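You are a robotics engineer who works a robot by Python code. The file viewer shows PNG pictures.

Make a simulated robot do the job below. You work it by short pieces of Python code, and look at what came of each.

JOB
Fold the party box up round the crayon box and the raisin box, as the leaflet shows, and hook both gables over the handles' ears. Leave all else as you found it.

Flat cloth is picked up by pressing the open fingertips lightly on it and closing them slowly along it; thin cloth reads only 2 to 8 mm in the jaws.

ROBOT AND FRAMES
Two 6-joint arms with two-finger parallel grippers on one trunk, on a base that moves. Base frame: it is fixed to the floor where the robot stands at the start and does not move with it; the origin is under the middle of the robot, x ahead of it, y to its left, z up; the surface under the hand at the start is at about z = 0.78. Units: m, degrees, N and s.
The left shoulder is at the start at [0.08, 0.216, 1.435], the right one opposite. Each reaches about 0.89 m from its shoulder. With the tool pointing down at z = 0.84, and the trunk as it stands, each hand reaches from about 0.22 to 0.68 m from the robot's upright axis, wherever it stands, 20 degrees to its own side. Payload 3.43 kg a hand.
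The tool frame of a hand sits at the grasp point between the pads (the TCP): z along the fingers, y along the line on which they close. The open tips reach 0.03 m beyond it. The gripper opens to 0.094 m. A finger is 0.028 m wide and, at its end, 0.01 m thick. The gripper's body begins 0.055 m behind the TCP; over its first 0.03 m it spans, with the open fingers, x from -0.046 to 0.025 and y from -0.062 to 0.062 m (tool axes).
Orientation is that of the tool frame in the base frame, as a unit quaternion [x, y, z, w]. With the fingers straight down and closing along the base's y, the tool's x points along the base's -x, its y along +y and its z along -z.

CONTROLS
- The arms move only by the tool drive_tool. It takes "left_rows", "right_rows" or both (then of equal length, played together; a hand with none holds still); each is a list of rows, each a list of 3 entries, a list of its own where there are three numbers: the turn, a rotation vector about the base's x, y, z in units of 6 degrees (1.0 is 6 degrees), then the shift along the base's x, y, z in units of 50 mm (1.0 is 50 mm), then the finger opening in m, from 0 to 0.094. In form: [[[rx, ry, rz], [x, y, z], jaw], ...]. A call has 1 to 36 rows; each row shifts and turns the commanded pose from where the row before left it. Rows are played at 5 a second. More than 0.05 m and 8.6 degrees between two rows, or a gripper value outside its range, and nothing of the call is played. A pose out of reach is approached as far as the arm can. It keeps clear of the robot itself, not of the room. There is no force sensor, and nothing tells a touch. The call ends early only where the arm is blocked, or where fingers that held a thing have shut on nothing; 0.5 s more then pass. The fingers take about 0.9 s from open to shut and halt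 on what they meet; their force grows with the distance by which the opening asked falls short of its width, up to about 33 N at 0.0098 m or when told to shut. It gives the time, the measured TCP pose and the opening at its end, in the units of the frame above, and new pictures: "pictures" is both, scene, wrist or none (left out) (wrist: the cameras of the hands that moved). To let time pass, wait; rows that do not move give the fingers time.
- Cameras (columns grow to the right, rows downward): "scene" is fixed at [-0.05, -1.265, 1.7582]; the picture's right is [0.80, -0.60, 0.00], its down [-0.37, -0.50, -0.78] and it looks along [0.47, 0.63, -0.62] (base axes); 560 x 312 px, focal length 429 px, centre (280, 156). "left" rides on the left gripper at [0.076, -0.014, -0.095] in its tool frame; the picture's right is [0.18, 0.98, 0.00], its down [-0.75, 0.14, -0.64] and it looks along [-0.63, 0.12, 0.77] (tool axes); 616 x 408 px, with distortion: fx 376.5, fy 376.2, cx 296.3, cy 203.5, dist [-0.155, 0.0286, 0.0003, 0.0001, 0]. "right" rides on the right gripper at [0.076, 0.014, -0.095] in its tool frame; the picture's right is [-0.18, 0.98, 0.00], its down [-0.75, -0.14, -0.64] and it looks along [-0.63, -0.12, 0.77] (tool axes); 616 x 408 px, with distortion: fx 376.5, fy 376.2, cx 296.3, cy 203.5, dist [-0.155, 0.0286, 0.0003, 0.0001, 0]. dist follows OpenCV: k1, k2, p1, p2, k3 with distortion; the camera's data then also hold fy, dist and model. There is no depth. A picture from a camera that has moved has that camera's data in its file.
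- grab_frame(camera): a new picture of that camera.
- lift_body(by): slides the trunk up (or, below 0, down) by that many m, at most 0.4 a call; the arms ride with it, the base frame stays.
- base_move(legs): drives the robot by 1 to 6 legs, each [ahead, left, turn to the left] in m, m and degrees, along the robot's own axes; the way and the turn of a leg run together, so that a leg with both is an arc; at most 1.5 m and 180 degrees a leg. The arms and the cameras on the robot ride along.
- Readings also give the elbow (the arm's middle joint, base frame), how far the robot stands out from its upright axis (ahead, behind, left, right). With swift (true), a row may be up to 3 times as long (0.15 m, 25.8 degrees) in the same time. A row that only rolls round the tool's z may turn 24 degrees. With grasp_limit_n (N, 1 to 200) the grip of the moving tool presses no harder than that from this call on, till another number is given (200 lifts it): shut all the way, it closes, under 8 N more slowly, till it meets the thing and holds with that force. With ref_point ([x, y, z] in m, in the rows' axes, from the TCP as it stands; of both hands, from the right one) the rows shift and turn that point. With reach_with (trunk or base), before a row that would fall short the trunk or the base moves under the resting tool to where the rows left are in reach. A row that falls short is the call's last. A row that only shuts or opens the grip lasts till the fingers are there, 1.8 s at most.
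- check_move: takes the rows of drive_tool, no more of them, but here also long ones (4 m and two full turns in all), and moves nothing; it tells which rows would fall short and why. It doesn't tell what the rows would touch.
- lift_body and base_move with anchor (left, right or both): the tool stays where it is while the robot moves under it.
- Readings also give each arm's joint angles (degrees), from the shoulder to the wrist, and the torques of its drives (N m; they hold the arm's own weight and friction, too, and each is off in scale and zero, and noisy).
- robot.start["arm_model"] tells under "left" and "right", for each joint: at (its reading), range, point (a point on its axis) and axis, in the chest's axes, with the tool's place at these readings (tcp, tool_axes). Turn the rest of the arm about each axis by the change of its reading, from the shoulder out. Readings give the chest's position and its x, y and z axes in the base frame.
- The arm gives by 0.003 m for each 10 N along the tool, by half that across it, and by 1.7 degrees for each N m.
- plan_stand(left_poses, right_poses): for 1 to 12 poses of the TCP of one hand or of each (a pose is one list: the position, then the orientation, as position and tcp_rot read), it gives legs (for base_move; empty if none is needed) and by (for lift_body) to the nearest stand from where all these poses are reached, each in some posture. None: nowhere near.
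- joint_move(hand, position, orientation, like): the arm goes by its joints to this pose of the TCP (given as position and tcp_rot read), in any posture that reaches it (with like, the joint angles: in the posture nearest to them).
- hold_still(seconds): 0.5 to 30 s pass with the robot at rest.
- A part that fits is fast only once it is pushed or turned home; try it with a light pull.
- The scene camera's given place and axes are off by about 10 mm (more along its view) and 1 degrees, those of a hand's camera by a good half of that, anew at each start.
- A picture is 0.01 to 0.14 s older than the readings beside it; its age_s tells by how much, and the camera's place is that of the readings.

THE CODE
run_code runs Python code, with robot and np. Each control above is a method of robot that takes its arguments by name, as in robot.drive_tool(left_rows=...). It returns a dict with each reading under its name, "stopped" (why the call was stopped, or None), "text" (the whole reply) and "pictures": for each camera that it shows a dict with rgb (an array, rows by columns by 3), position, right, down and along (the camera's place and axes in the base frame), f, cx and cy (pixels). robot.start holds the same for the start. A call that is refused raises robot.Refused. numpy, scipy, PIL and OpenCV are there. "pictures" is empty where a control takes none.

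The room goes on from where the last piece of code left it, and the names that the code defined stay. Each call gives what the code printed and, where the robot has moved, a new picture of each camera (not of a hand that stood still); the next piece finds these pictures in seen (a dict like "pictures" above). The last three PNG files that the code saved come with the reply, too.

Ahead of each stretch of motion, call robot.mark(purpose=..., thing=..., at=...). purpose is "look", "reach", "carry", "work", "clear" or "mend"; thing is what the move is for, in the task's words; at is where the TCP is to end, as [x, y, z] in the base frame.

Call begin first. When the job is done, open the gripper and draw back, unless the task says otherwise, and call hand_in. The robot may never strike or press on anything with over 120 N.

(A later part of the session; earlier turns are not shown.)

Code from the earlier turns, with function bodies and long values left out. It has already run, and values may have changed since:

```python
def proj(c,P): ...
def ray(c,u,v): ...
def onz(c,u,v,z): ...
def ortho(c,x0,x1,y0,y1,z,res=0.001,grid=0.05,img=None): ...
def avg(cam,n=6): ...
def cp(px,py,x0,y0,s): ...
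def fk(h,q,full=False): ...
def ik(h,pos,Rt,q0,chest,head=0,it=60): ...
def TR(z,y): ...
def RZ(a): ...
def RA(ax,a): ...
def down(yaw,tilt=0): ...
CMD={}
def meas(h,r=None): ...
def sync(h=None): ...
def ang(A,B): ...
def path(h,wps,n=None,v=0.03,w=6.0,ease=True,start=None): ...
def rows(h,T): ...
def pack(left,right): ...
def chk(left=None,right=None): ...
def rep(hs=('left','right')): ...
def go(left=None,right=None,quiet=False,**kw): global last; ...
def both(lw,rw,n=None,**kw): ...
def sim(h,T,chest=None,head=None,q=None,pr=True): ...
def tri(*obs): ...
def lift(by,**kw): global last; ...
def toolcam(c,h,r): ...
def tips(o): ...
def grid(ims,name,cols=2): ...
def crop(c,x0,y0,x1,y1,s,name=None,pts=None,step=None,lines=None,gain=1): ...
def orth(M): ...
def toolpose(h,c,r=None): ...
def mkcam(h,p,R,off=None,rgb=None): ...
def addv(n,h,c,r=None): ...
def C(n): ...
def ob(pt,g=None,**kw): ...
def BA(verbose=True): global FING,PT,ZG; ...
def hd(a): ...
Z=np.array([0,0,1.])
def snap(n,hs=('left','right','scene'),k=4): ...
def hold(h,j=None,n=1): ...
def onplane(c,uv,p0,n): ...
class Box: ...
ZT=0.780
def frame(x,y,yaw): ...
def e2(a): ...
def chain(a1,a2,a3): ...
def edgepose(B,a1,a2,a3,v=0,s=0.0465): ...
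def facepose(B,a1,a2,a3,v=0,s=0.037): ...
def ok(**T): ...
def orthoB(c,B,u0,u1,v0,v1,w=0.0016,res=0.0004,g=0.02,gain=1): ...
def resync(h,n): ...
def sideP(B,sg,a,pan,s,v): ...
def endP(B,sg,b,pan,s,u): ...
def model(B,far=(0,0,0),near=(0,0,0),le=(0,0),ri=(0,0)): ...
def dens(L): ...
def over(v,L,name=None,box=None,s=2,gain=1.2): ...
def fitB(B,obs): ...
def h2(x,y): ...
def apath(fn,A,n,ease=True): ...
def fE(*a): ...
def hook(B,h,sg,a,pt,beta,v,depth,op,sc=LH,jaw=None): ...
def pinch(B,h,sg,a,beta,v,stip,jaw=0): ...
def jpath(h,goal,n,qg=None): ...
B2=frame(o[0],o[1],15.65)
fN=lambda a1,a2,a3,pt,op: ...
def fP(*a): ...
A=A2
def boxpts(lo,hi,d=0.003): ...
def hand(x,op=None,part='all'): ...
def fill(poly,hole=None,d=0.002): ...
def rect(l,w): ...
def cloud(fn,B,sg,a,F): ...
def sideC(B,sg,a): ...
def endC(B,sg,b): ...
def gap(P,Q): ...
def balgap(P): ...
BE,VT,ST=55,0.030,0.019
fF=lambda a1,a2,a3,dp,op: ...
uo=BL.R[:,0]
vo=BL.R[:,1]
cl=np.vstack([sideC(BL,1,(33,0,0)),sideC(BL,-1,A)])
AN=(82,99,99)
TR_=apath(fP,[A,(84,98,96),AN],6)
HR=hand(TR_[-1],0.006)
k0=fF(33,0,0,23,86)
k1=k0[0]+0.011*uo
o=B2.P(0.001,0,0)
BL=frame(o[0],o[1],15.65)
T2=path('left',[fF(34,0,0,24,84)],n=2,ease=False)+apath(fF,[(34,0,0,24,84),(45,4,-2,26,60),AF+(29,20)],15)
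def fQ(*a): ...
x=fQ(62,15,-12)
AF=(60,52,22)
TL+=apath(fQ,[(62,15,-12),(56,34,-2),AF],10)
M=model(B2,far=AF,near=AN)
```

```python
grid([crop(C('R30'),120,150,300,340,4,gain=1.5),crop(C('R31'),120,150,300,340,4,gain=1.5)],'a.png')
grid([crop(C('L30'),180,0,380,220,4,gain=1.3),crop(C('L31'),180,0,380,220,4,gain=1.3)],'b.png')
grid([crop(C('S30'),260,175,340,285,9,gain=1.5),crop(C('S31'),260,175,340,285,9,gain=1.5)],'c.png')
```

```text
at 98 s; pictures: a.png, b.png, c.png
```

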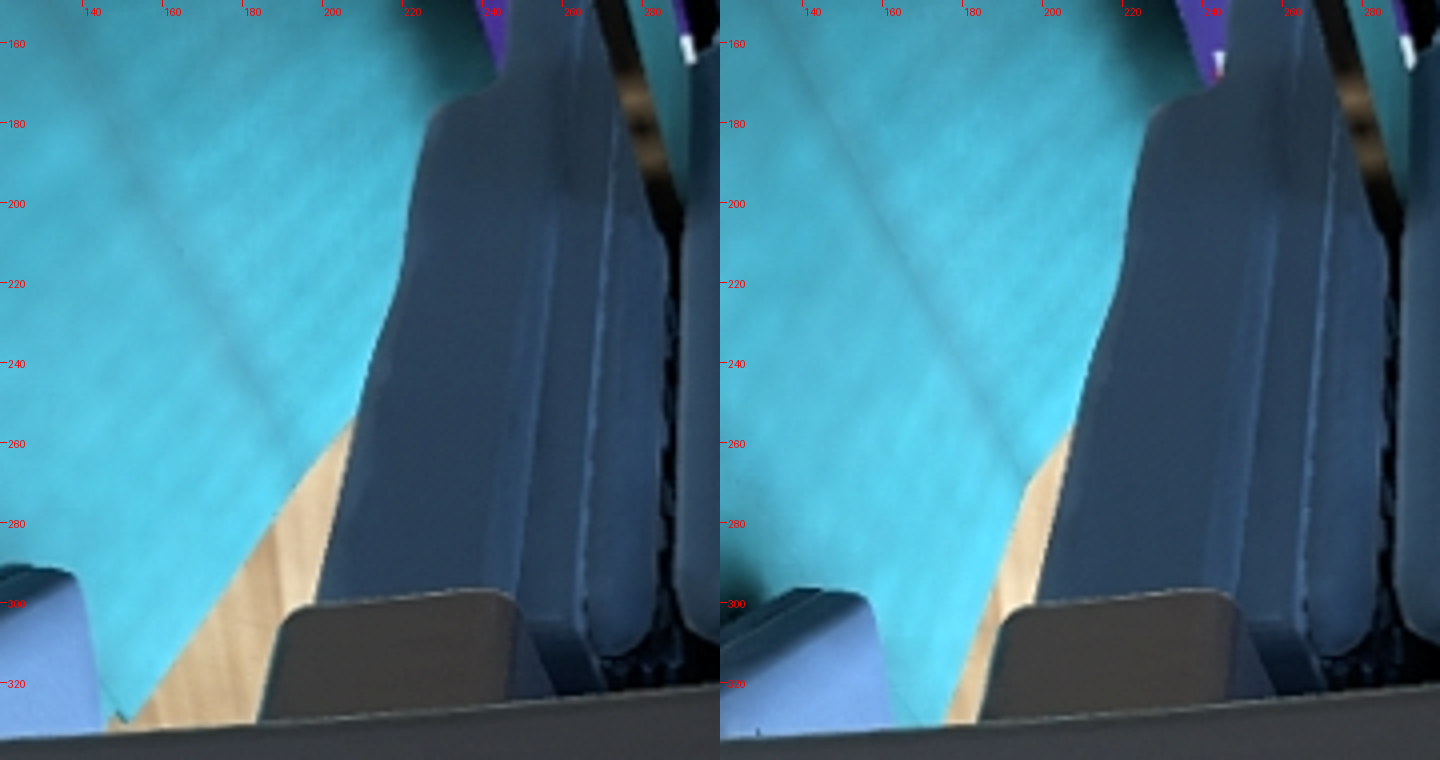

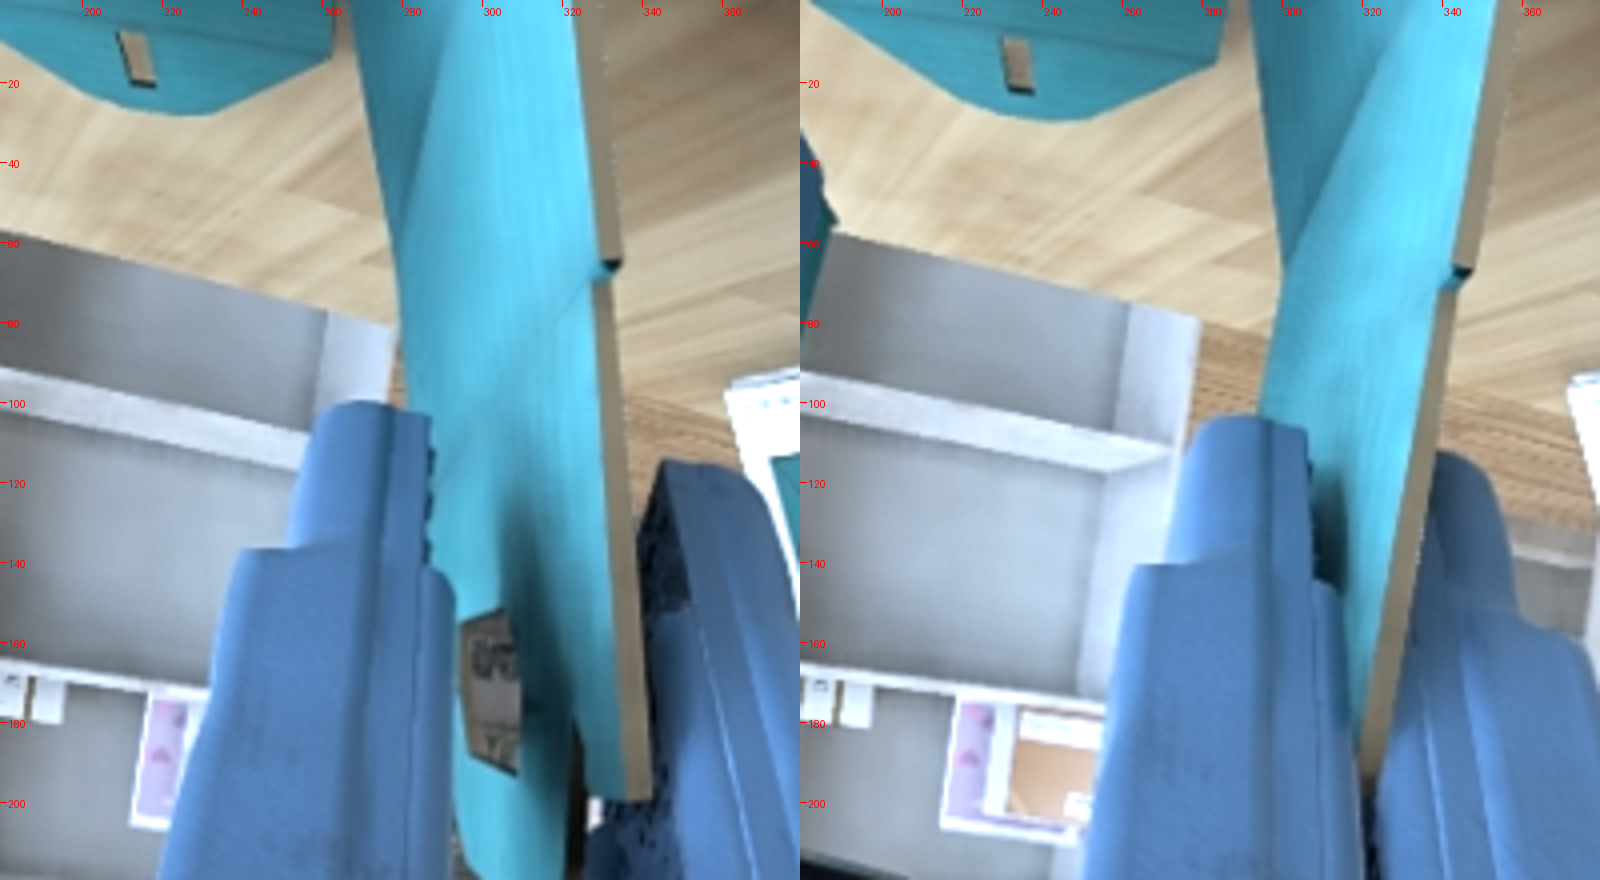

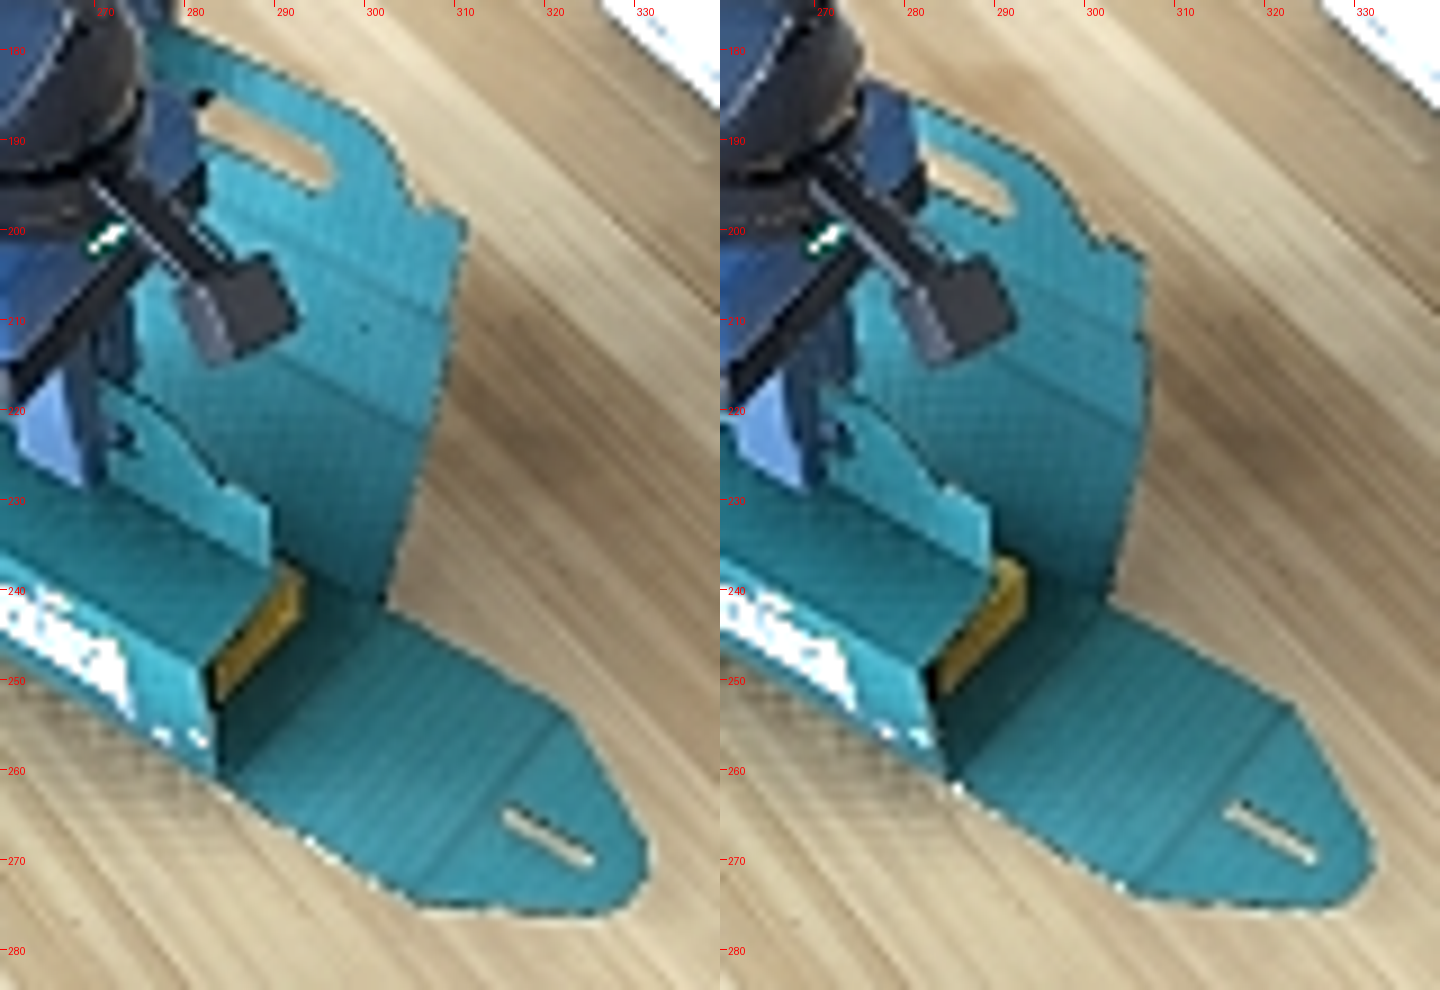

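```python
A2=(60,62,24)
TL=apath(fQ,[AF,(60,57,22),A2],5); AF=A2
print([(gap(hand(x,0.006),HR)) for x in TL],gap(sideC(BL,1,AF),HR))
go(left=TL); snap(32); rep(['right'])
M=model(B2,far=AF,near=AN)
over('L32',M,'b.png')
```

```text
[22, 23, 24, 25, 25] 20
t 99.3 chest [-0.0698, -0.522, 1.3957]
left p [ 0.4603 -0.5277  0.9154] err mm [1.3 0.1 3.7] rot [ 0.28 -0.45  0.06] open 0.0059 q [-9.7, 6.0, 0.0, 89.5, 49.2, -68.4, -76.8] tq [-0.4, 6.0, -0.01, 4.94, 0.23, -0.37, 0.14]
right p [ 0.411  -0.6026  0.8881] err mm [-0.7  0.3  2.6] rot [-0.09  0.21  0.31] open 0.0059 q [-18.6, 6.8, 0.0, 99.0, -0.5, -98.0, -87.2] tq [-1.33, 8.73, -0.01, 6.34, -0.32, 0.17, 0.02]
at 99 s; pictures: scene, left, b.png
```

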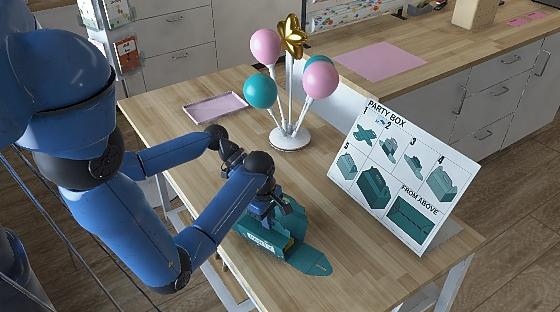

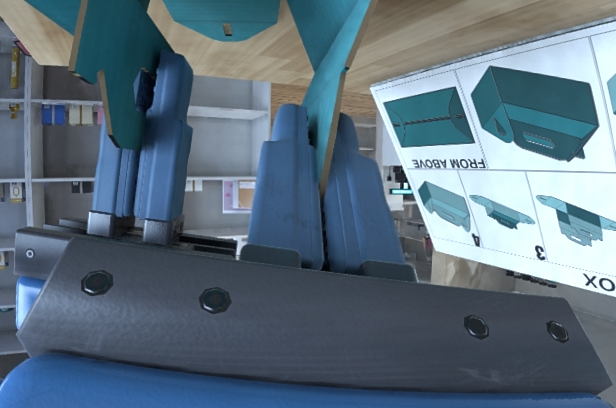

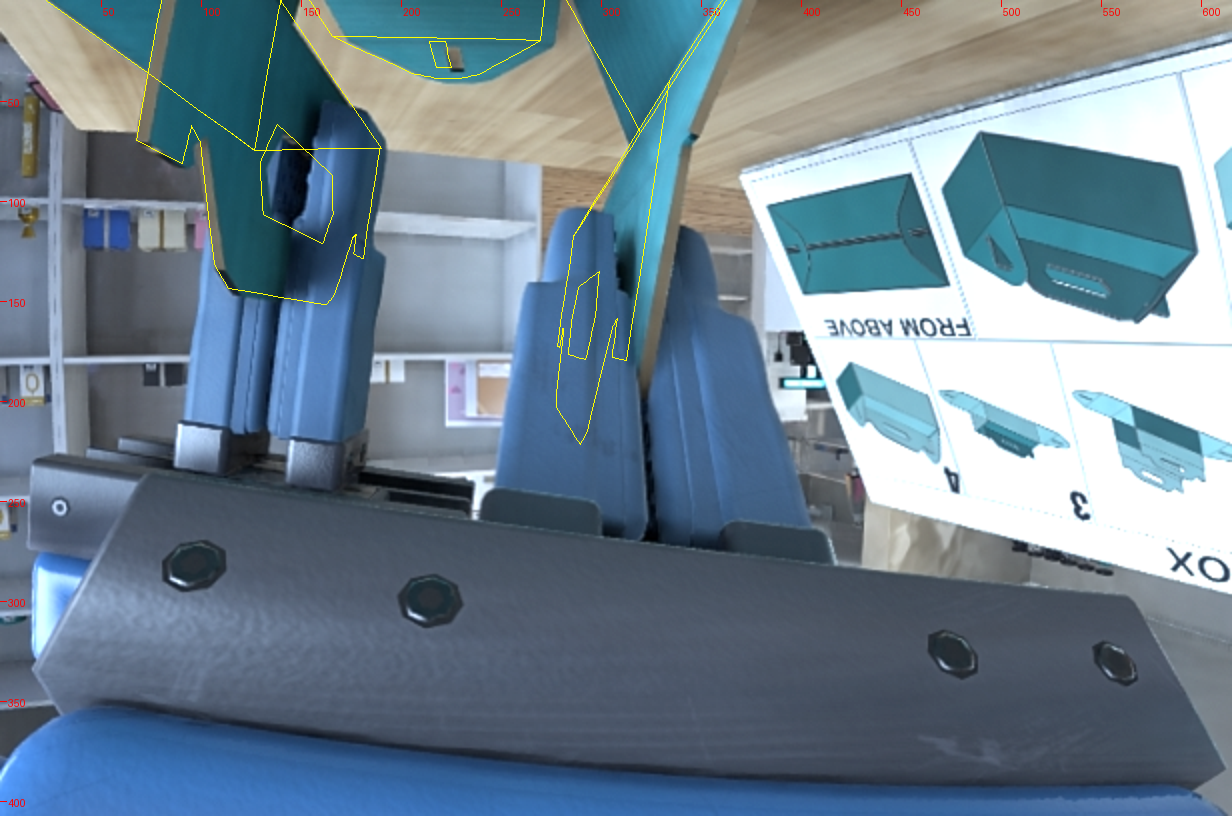

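```python
A2=(71,101,91)
TL=apath(fQ,[AF,(65,82,58),A2],11); AF=A2
for i,x in enumerate(TL): x[0]=x[0]+(i+1)/11*(-0.0025*Z+0.001*uo)
print([(gap(hand(x,0.006),HR)) for x in TL],gap(sideC(BL,1,AF),HR))
ok(left=TL)
go(left=TL); snap(33); rep(['right'])
o=B2.P(0.002,0,0); B3=frame(o[0],o[1],15.8)
M=model(B3,far=AF,near=AN)
over('R33',M,'a.png',gain=1.6); over('L33',M,'b.png'); over('S33',M,'c.png',box=(220,180,340,285),s=9)
```

```text
[25, 26, 27, 28, 26, 23, 21, 19, 18, 18, 18] 22
left maxerr 0.0001 min [-10.   6.   0.  80.  50. -75. -77.] max [ -9.   9.   0.  88.  54. -69. -70.] step 1.0 elbow zmin 1.039 end [ -9.   9.   0.  80.  54. -75. -70.]
t 101.6 chest [-0.0699, -0.5223, 1.395]
left p [ 0.4417 -0.5334  0.8863] err mm [ 1.6 -0.3  2. ] rot [ 0.03 -0.54  0.01] open 0.0059 q [-8.8, 8.6, 0.0, 80.9, 54.1, -74.7, -69.4] tq [-0.68, 8.31, 0.08, 5.68, 0.39, -0.2, 0.14]
right p [ 0.4111 -0.6026  0.888 ] err mm [-0.6  0.3  2.5] rot [-0.09  0.21  0.31] open 0.0059 q [-18.6, 6.8, 0.0, 99.0, -0.5, -98.0, -87.2] tq [-1.05, 8.78, -0.1, 6.4, -0.21, 0.1, -0.03]
at 102 s; pictures: scene, left, a.png, b.png, c.png
```

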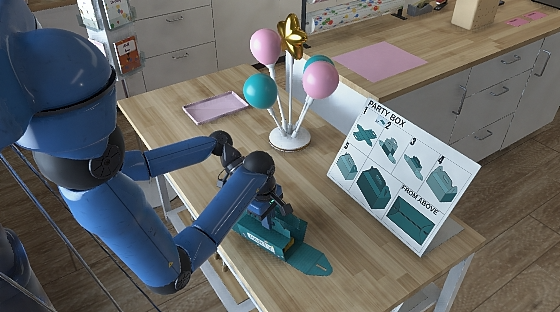

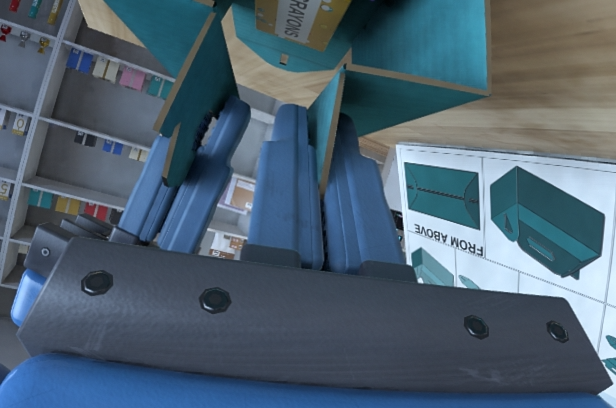

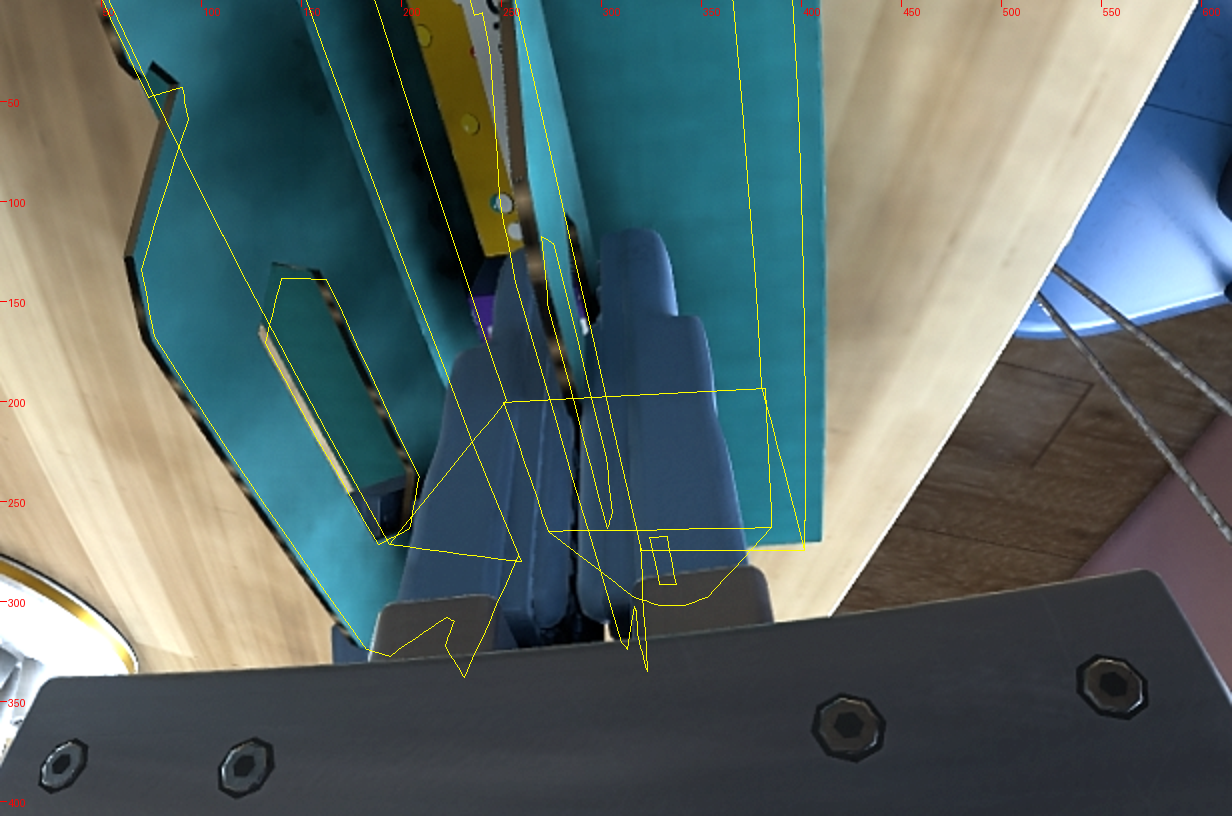

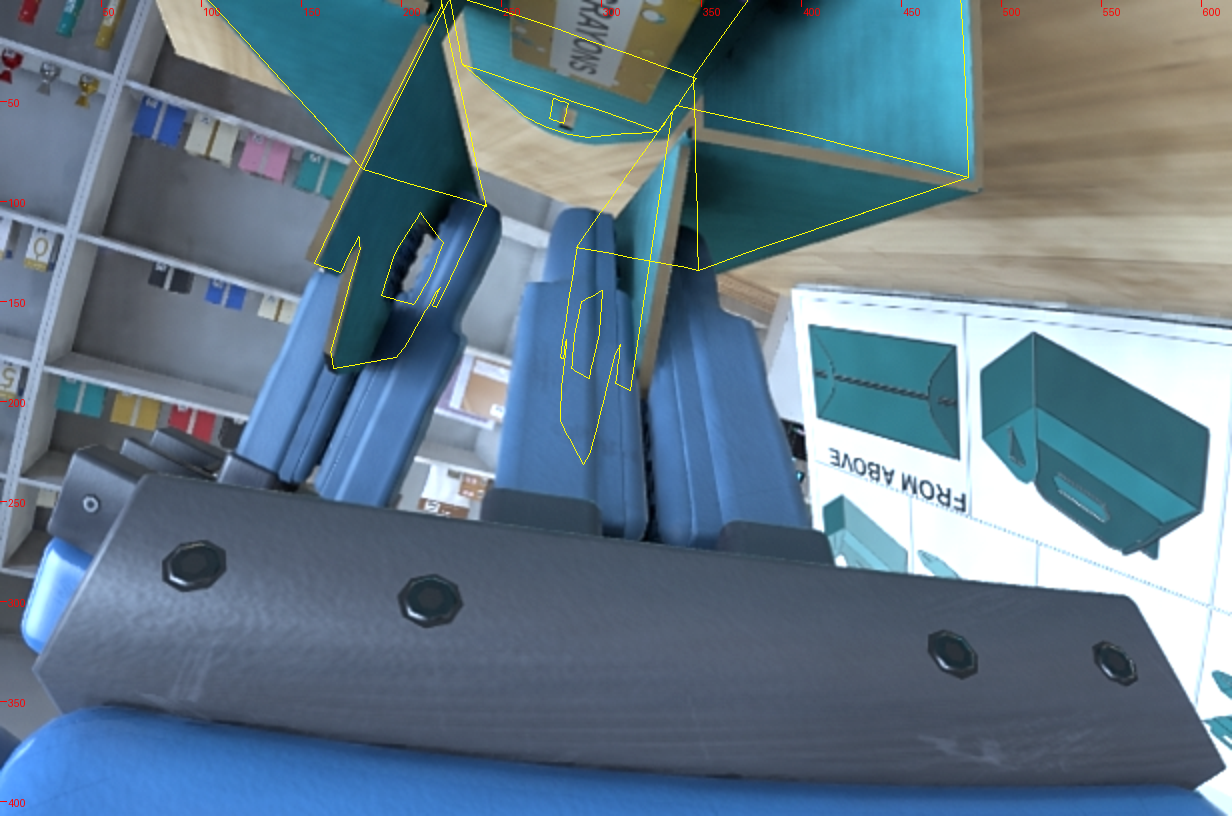

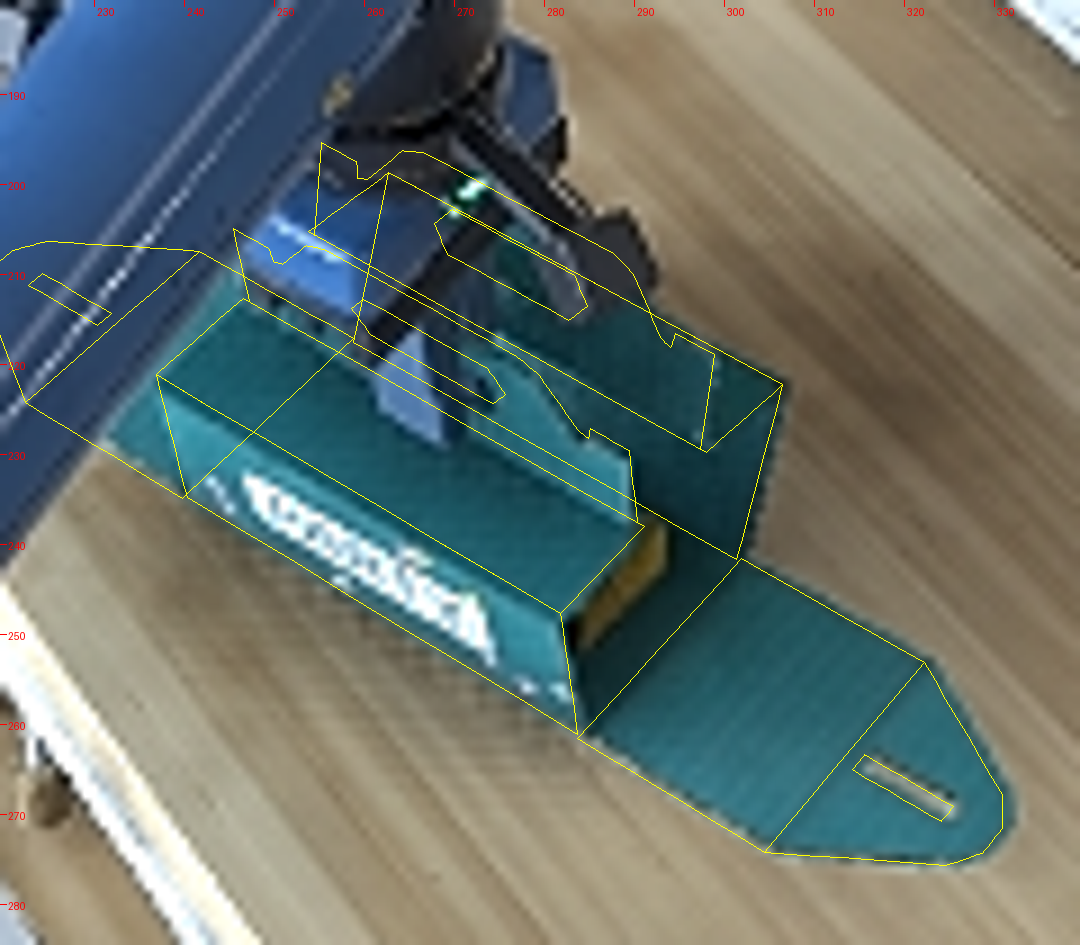

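```python
o=B2.P(0.003,-0.001,0); B3=frame(o[0],o[1],15.9); uo=B3.R[:,0]; vo=B3.R[:,1]
def rp(rho,w,pt,op,beta,v=-0.005,B=None):
    B=B or B3; t=e2(pt); n=e2(pt+90); q=np.array([rho,w])/1000+op/2000*n
    t3=np.array([-t[0],0,t[1]]); n3=np.array([-n[0],0,n[1]])
    R=B.R@TR(-t3*np.cos(np.radians(beta))+np.array([0,1,0])*np.sin(np.radians(beta)),-n3)
    return [B.P(-q[0],v,q[1]-0.001)-0.03*R[:,2],R,op/1000]
def inB(p,B=None): B=B or B3; return (B.R.T@(p-B.o)*1000).round(1)
x=CMD['right']; print('now',inB(x[0]+x[1]@[0,0.0029,0.03]))
T1=apath(lambda *a: rp(*a,v=-0.0042),[(17.9,77,82,5.8,0),(20,92,81,5.8,0),(26,105,80,5.8,0)],6)
for x in T1: x[2]=0
T2=apath(rp,[(26,105,80,8,0),(26,105,68,35,3),(26,105,56,62,7),(26,105,56,78,9)],9)+[rp(26,105,56,78,9)]
HL_=hand(CMD['left'],0.006); cf=sideC(B3,1,(69,99,86))
print([(gap(hand(x,max(x[2],.006)),HL_),gap(hand(x,max(x[2],.006)),cf)) for x in T1+T2])
ok(right=T1+T2)
robot.mark(purpose='reach',thing='both handles of the party box',at=T2[-1][0].tolist())
go(right=T1+T2); snap(34)
M=model(B3,far=(69,99,86),near=(81,59,39))
over('R34',M,'a.png',gain=1.6); over('L34',M,'b.png')
```

```text
now [-17.4  -3.9  75.4]
[(20, 28), (21, 29), (22, 31), (22, 34), (24, 37), (27, 39), (22, 33), (20, 27), (21, 20), (24, 14), (30, 9), (37, 11), (43, 12), (43, 16), (43, 20), (43, 20)]
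right maxerr 0.0001 min [ -19.   -6.    0.  100.   -1. -101.  -96.] max [-12.   6.   0. 114.  11. -75. -87.] step 6.0 elbow zmin 1.031 end [-12.  -5.   0. 114.  11. -76. -96.]
t 105.8 chest [-0.0696, -0.5224, 1.395]
right p [ 0.4198 -0.6041  0.9326] err mm [-1.6  2.1  2.2] rot [-0.32 -0.08 -0.07] open 0.0782 q [-12.8, -5.0, 0.0, 114.3, 10.7, -76.0, -95.2] tq [-0.92, 6.73, -0.02, 7.04, 0.22, 0.72, -0.1]
at 106 s; pictures: scene, right, a.png, b.png
```

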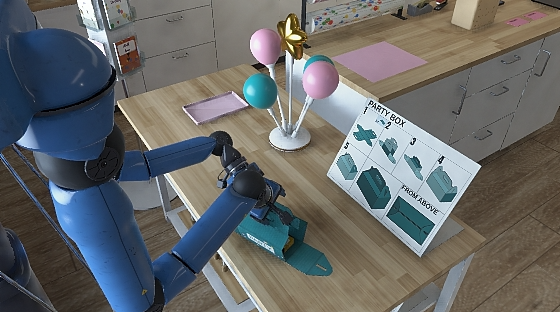

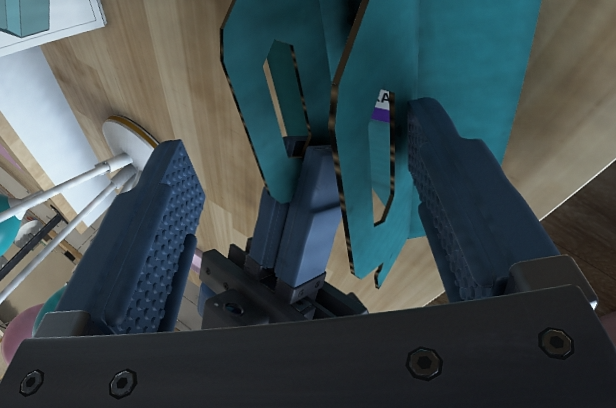

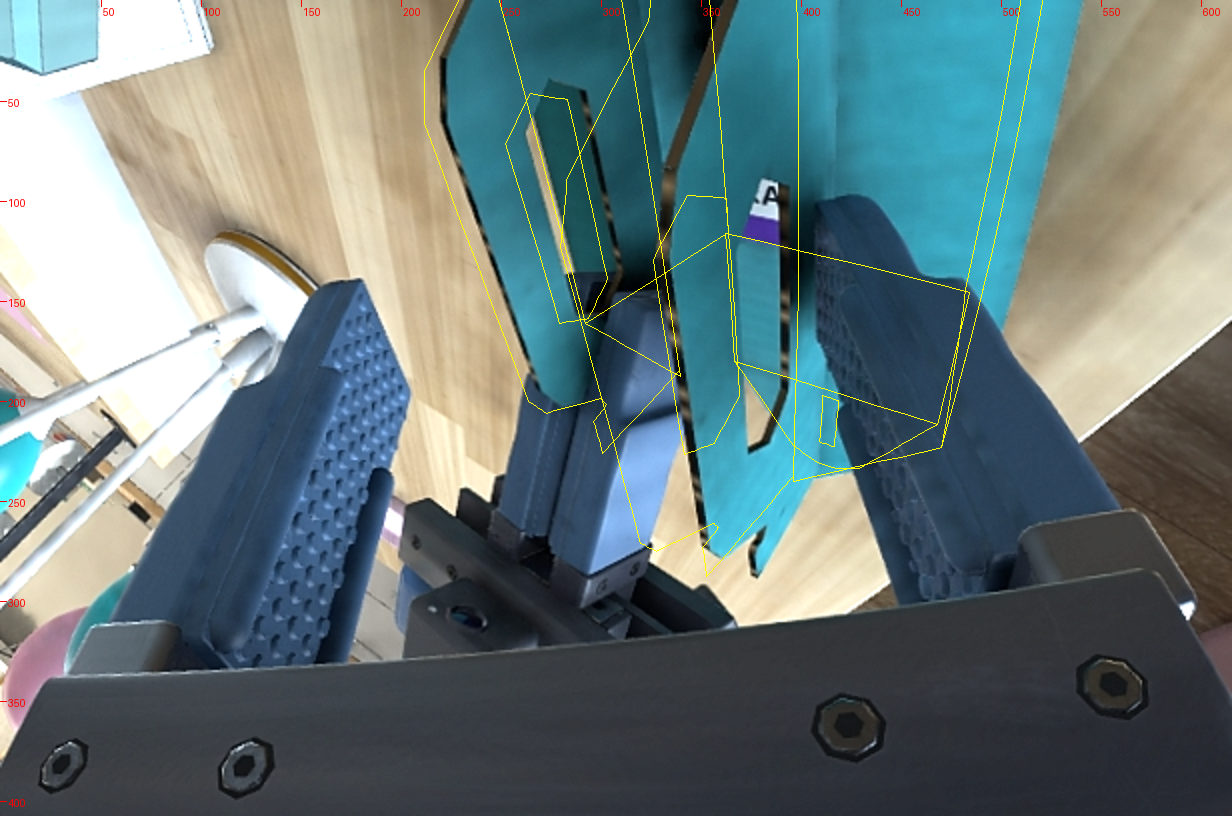

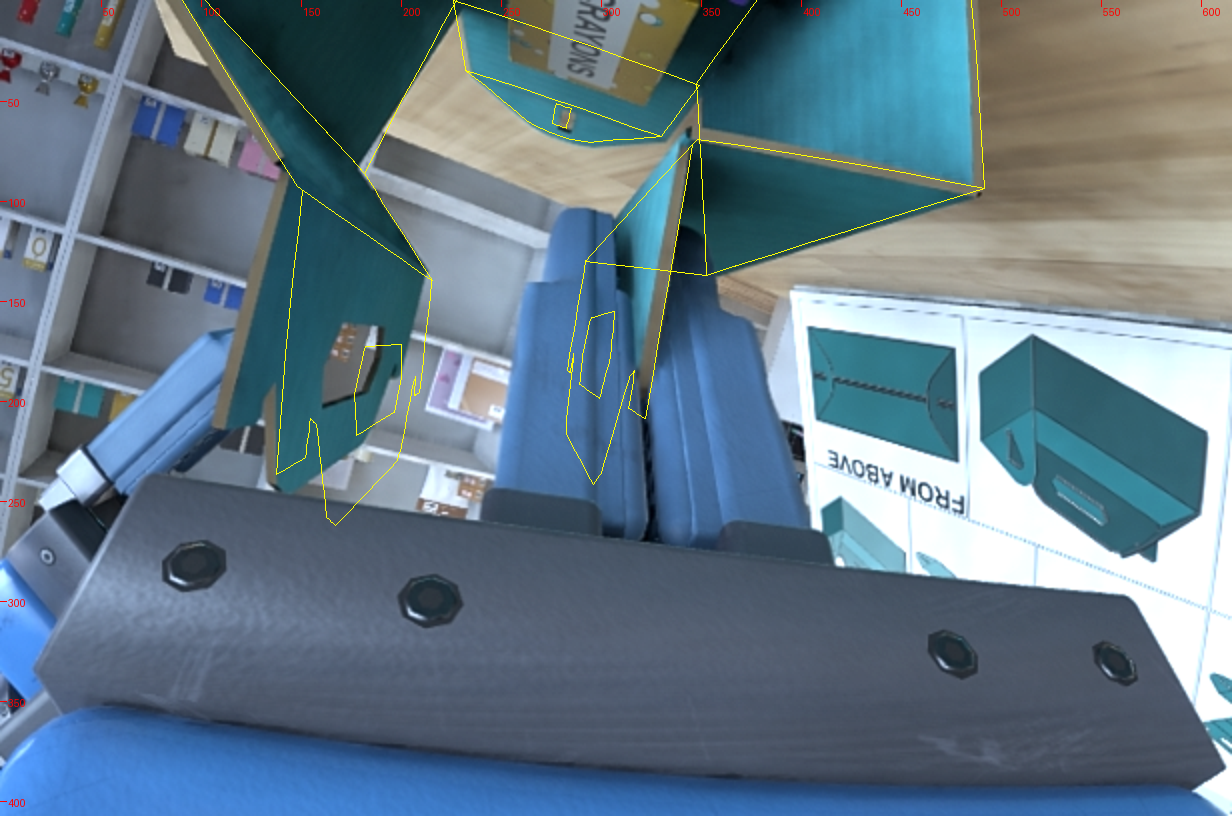

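```python
def fQ(*a): return pinch(B3,'left',1,a,BE,VT+0.001,0.017)
TR_=apath(rp,[(26,105,56,78,9),(26,102,72,76,10),(25,100,86,68,11),(24,99,90,57,12)],14)
TL=hold('left',n=5)+path('left',[fQ(73,86,74),fQ(77,68,55)],n=9)
print([gap(hand(x),hand(y,0.006)) for x,y in zip(TR_,TL)])
print([gap(hand(x),sideC(B3,1,a)) for x,a in zip(TR_,[(69,99,86)]*5+list(np.linspace((69,99,86),(77,68,55),9)))])
ok(left=TL,right=TR_)
robot.mark(purpose='reach',thing='both handles of the party box',at=TR_[-1][0].tolist())
go(left=TL,right=TR_); snap(35)
M=model(B3,far=(77,68,55),near=(78,67,53))
over('R35',M,'a.png',gain=1.6); over('L35',M,'b.png')
```

```text
[43, 43, 43, 39, 35, 30, 23, 18, 15, 15, 16, 17, 17, 18]
[18, 16, 14, 13, 12, 11, 12, 10, 10, 10, 10, 9, 8, 8]
left maxerr 0.0001 min [-10.   5.   0.  81.  51. -75. -71.] max [ -9.   9.   0.  89.  54. -72. -69.] step 1.0 elbow zmin 1.037 end [-10.   5.   0.  89.  51. -72. -71.]
right maxerr 0.0001 min [ -12.   -4.    0.   91.   11. -107.  -95.] max [-12.  15.   0. 113.  13. -78. -90.] step 3.0 elbow zmin 1.031 end [ -12.   15.    0.   91.   13. -107.  -90.]
t 109.4 chest [-0.0697, -0.5214, 1.3946]
left p [ 0.4359 -0.5348  0.902 ] err mm [-0.  -0.6 -2.7] rot [0.24 0.15 0.16] open 0.0059 q [-10.2, 4.8, 0.0, 89.1, 50.8, -71.6, -71.0] tq [-0.14, 9.89, 0.11, 7.54, 0.94, 0.24, 0.02]
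right p [ 0.4357 -0.6026  0.9083] err mm [-0.3  1.   1. ] rot [-0.28 -0.01  0.21] open 0.0559 q [-12.0, 15.2, 0.0, 91.2, 12.2, -107.0, -90.2] tq [-1.54, 12.03, -0.08, 7.14, 0.18, 0.02, -0.06]
at 109 s; pictures: scene, right, left, a.png, b.png
```

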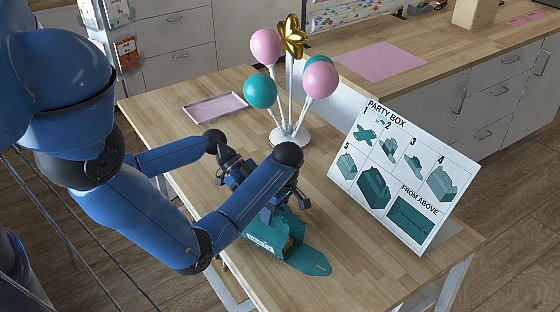

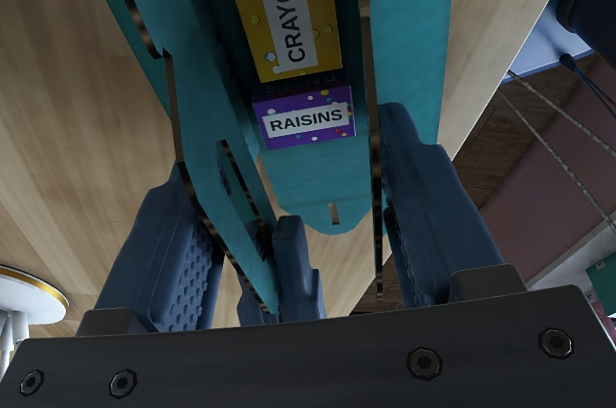

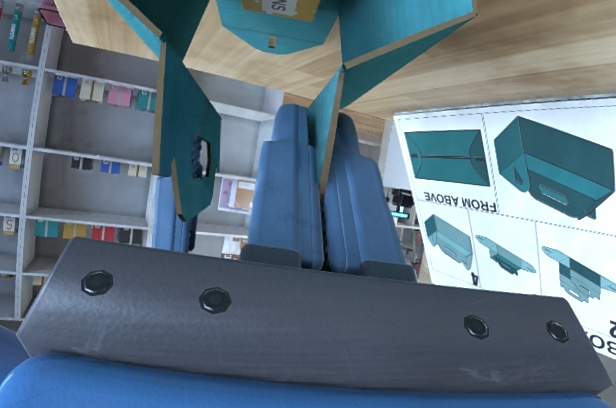

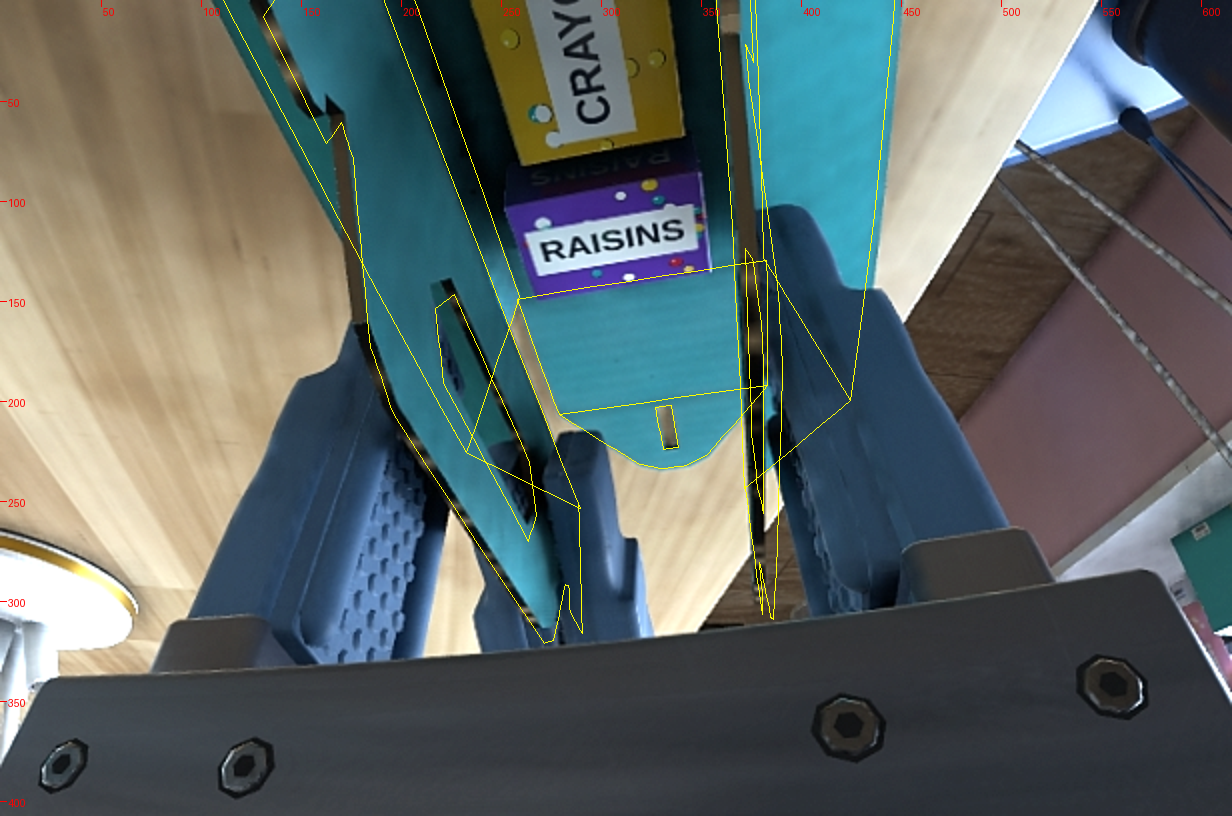

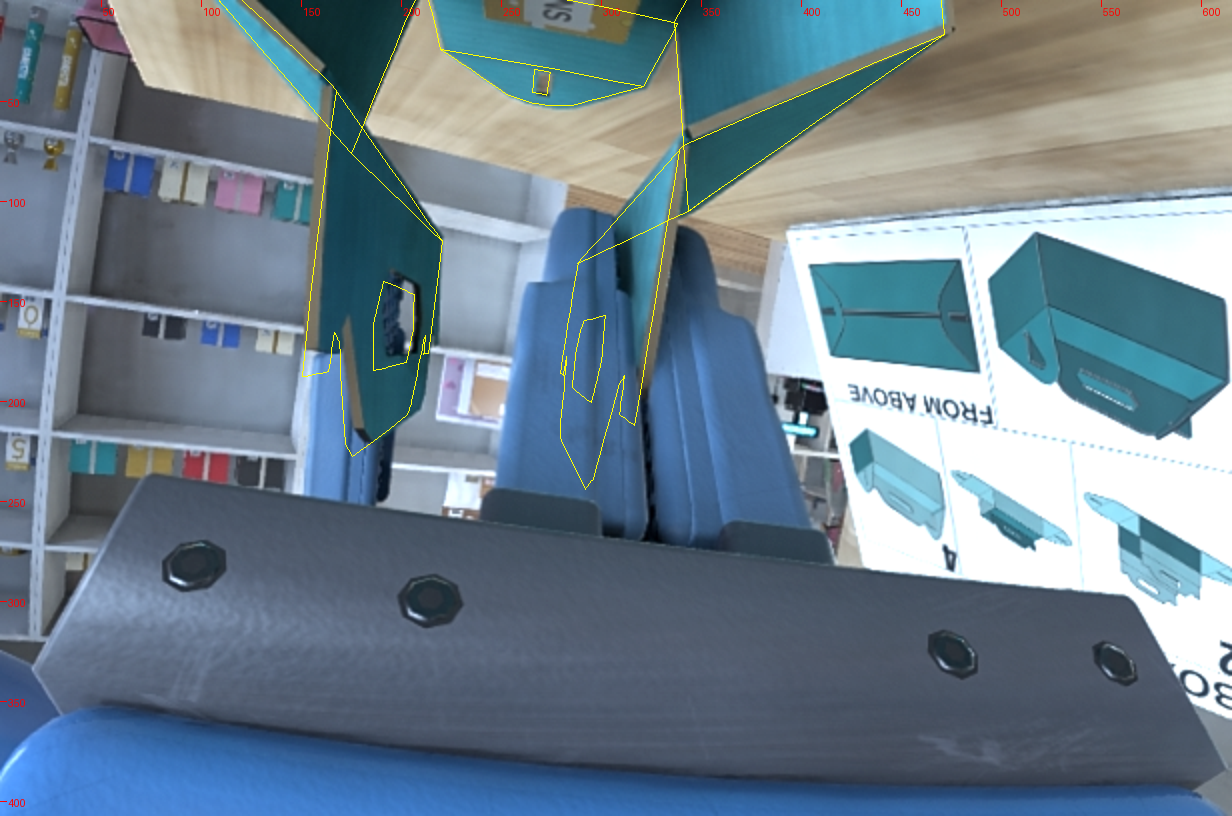

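```python
x=CMD['left']; zt=x[1][:,2]
TL=[[x[0]+0.001*uo,x[1],0.02]]*2
TL+=path('left',[(x[0]+0.001*uo+0.06*vo+0.008*Z,x[1],0.02),(x[0]-0.012*uo+0.09*vo-0.005*Z,x[1],0.02)],n=8,start=TL[-1])
TR_=hold('right',n=7)+apath(rp,[(24,99,90,57,12),(14,92,90,28,12)],7)
ok(left=TL,right=TR_)
robot.mark(purpose='work',thing='both handles of the party box',at=rp(6,73,90,12,12)[0].tolist())
go(left=TL,right=TR_); snap(36)
M=model(B3,far=(85,70,60),near=(85,70,60))
over('R36',M,'a.png',gain=1.6); over('L36',M,'b.png')
```

```text
left maxerr 0.0000 min [-10.  -2.   0.  89.  51. -82. -79.] max [  2.   5.   0.  96.  54. -72. -71.] step 2.0 elbow zmin 1.031 end [  2.  -2.   0.  96.  54. -82. -79.]
right maxerr 0.0000 min [ -12.   14.    0.   91.   12. -107.  -91.] max [ -12.   15.    0.   91.   13. -106.  -90.] step 0.0 elbow zmin 1.053 end [ -12.   14.    0.   91.   12. -106.  -91.]
t 113.0 chest [-0.0697, -0.5216, 1.3946]
left p [ 0.4005 -0.4519  0.8982] err mm [ 0.8 -1.  -1.5] rot [0.24 0.15 0.16] open 0.0198 q [2.5, -1.8, 0.0, 95.8, 53.5, -81.7, -78.9] tq [0.23, 7.74, 0.4, 7.37, 0.97, 0.33, 0.01]
right p [ 0.4324 -0.6039  0.9018] err mm [0.8 1.  1.5] rot [-0.18 -0.08  0.2 ] open 0.0284 q [-12.1, 14.4, 0.0, 91.2, 12.1, -106.1, -90.4] tq [-1.9, 11.01, -0.09, 6.47, 0.31, -0.15, -0.04]
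at 113 s; pictures: scene, right, left, a.png, b.png
```

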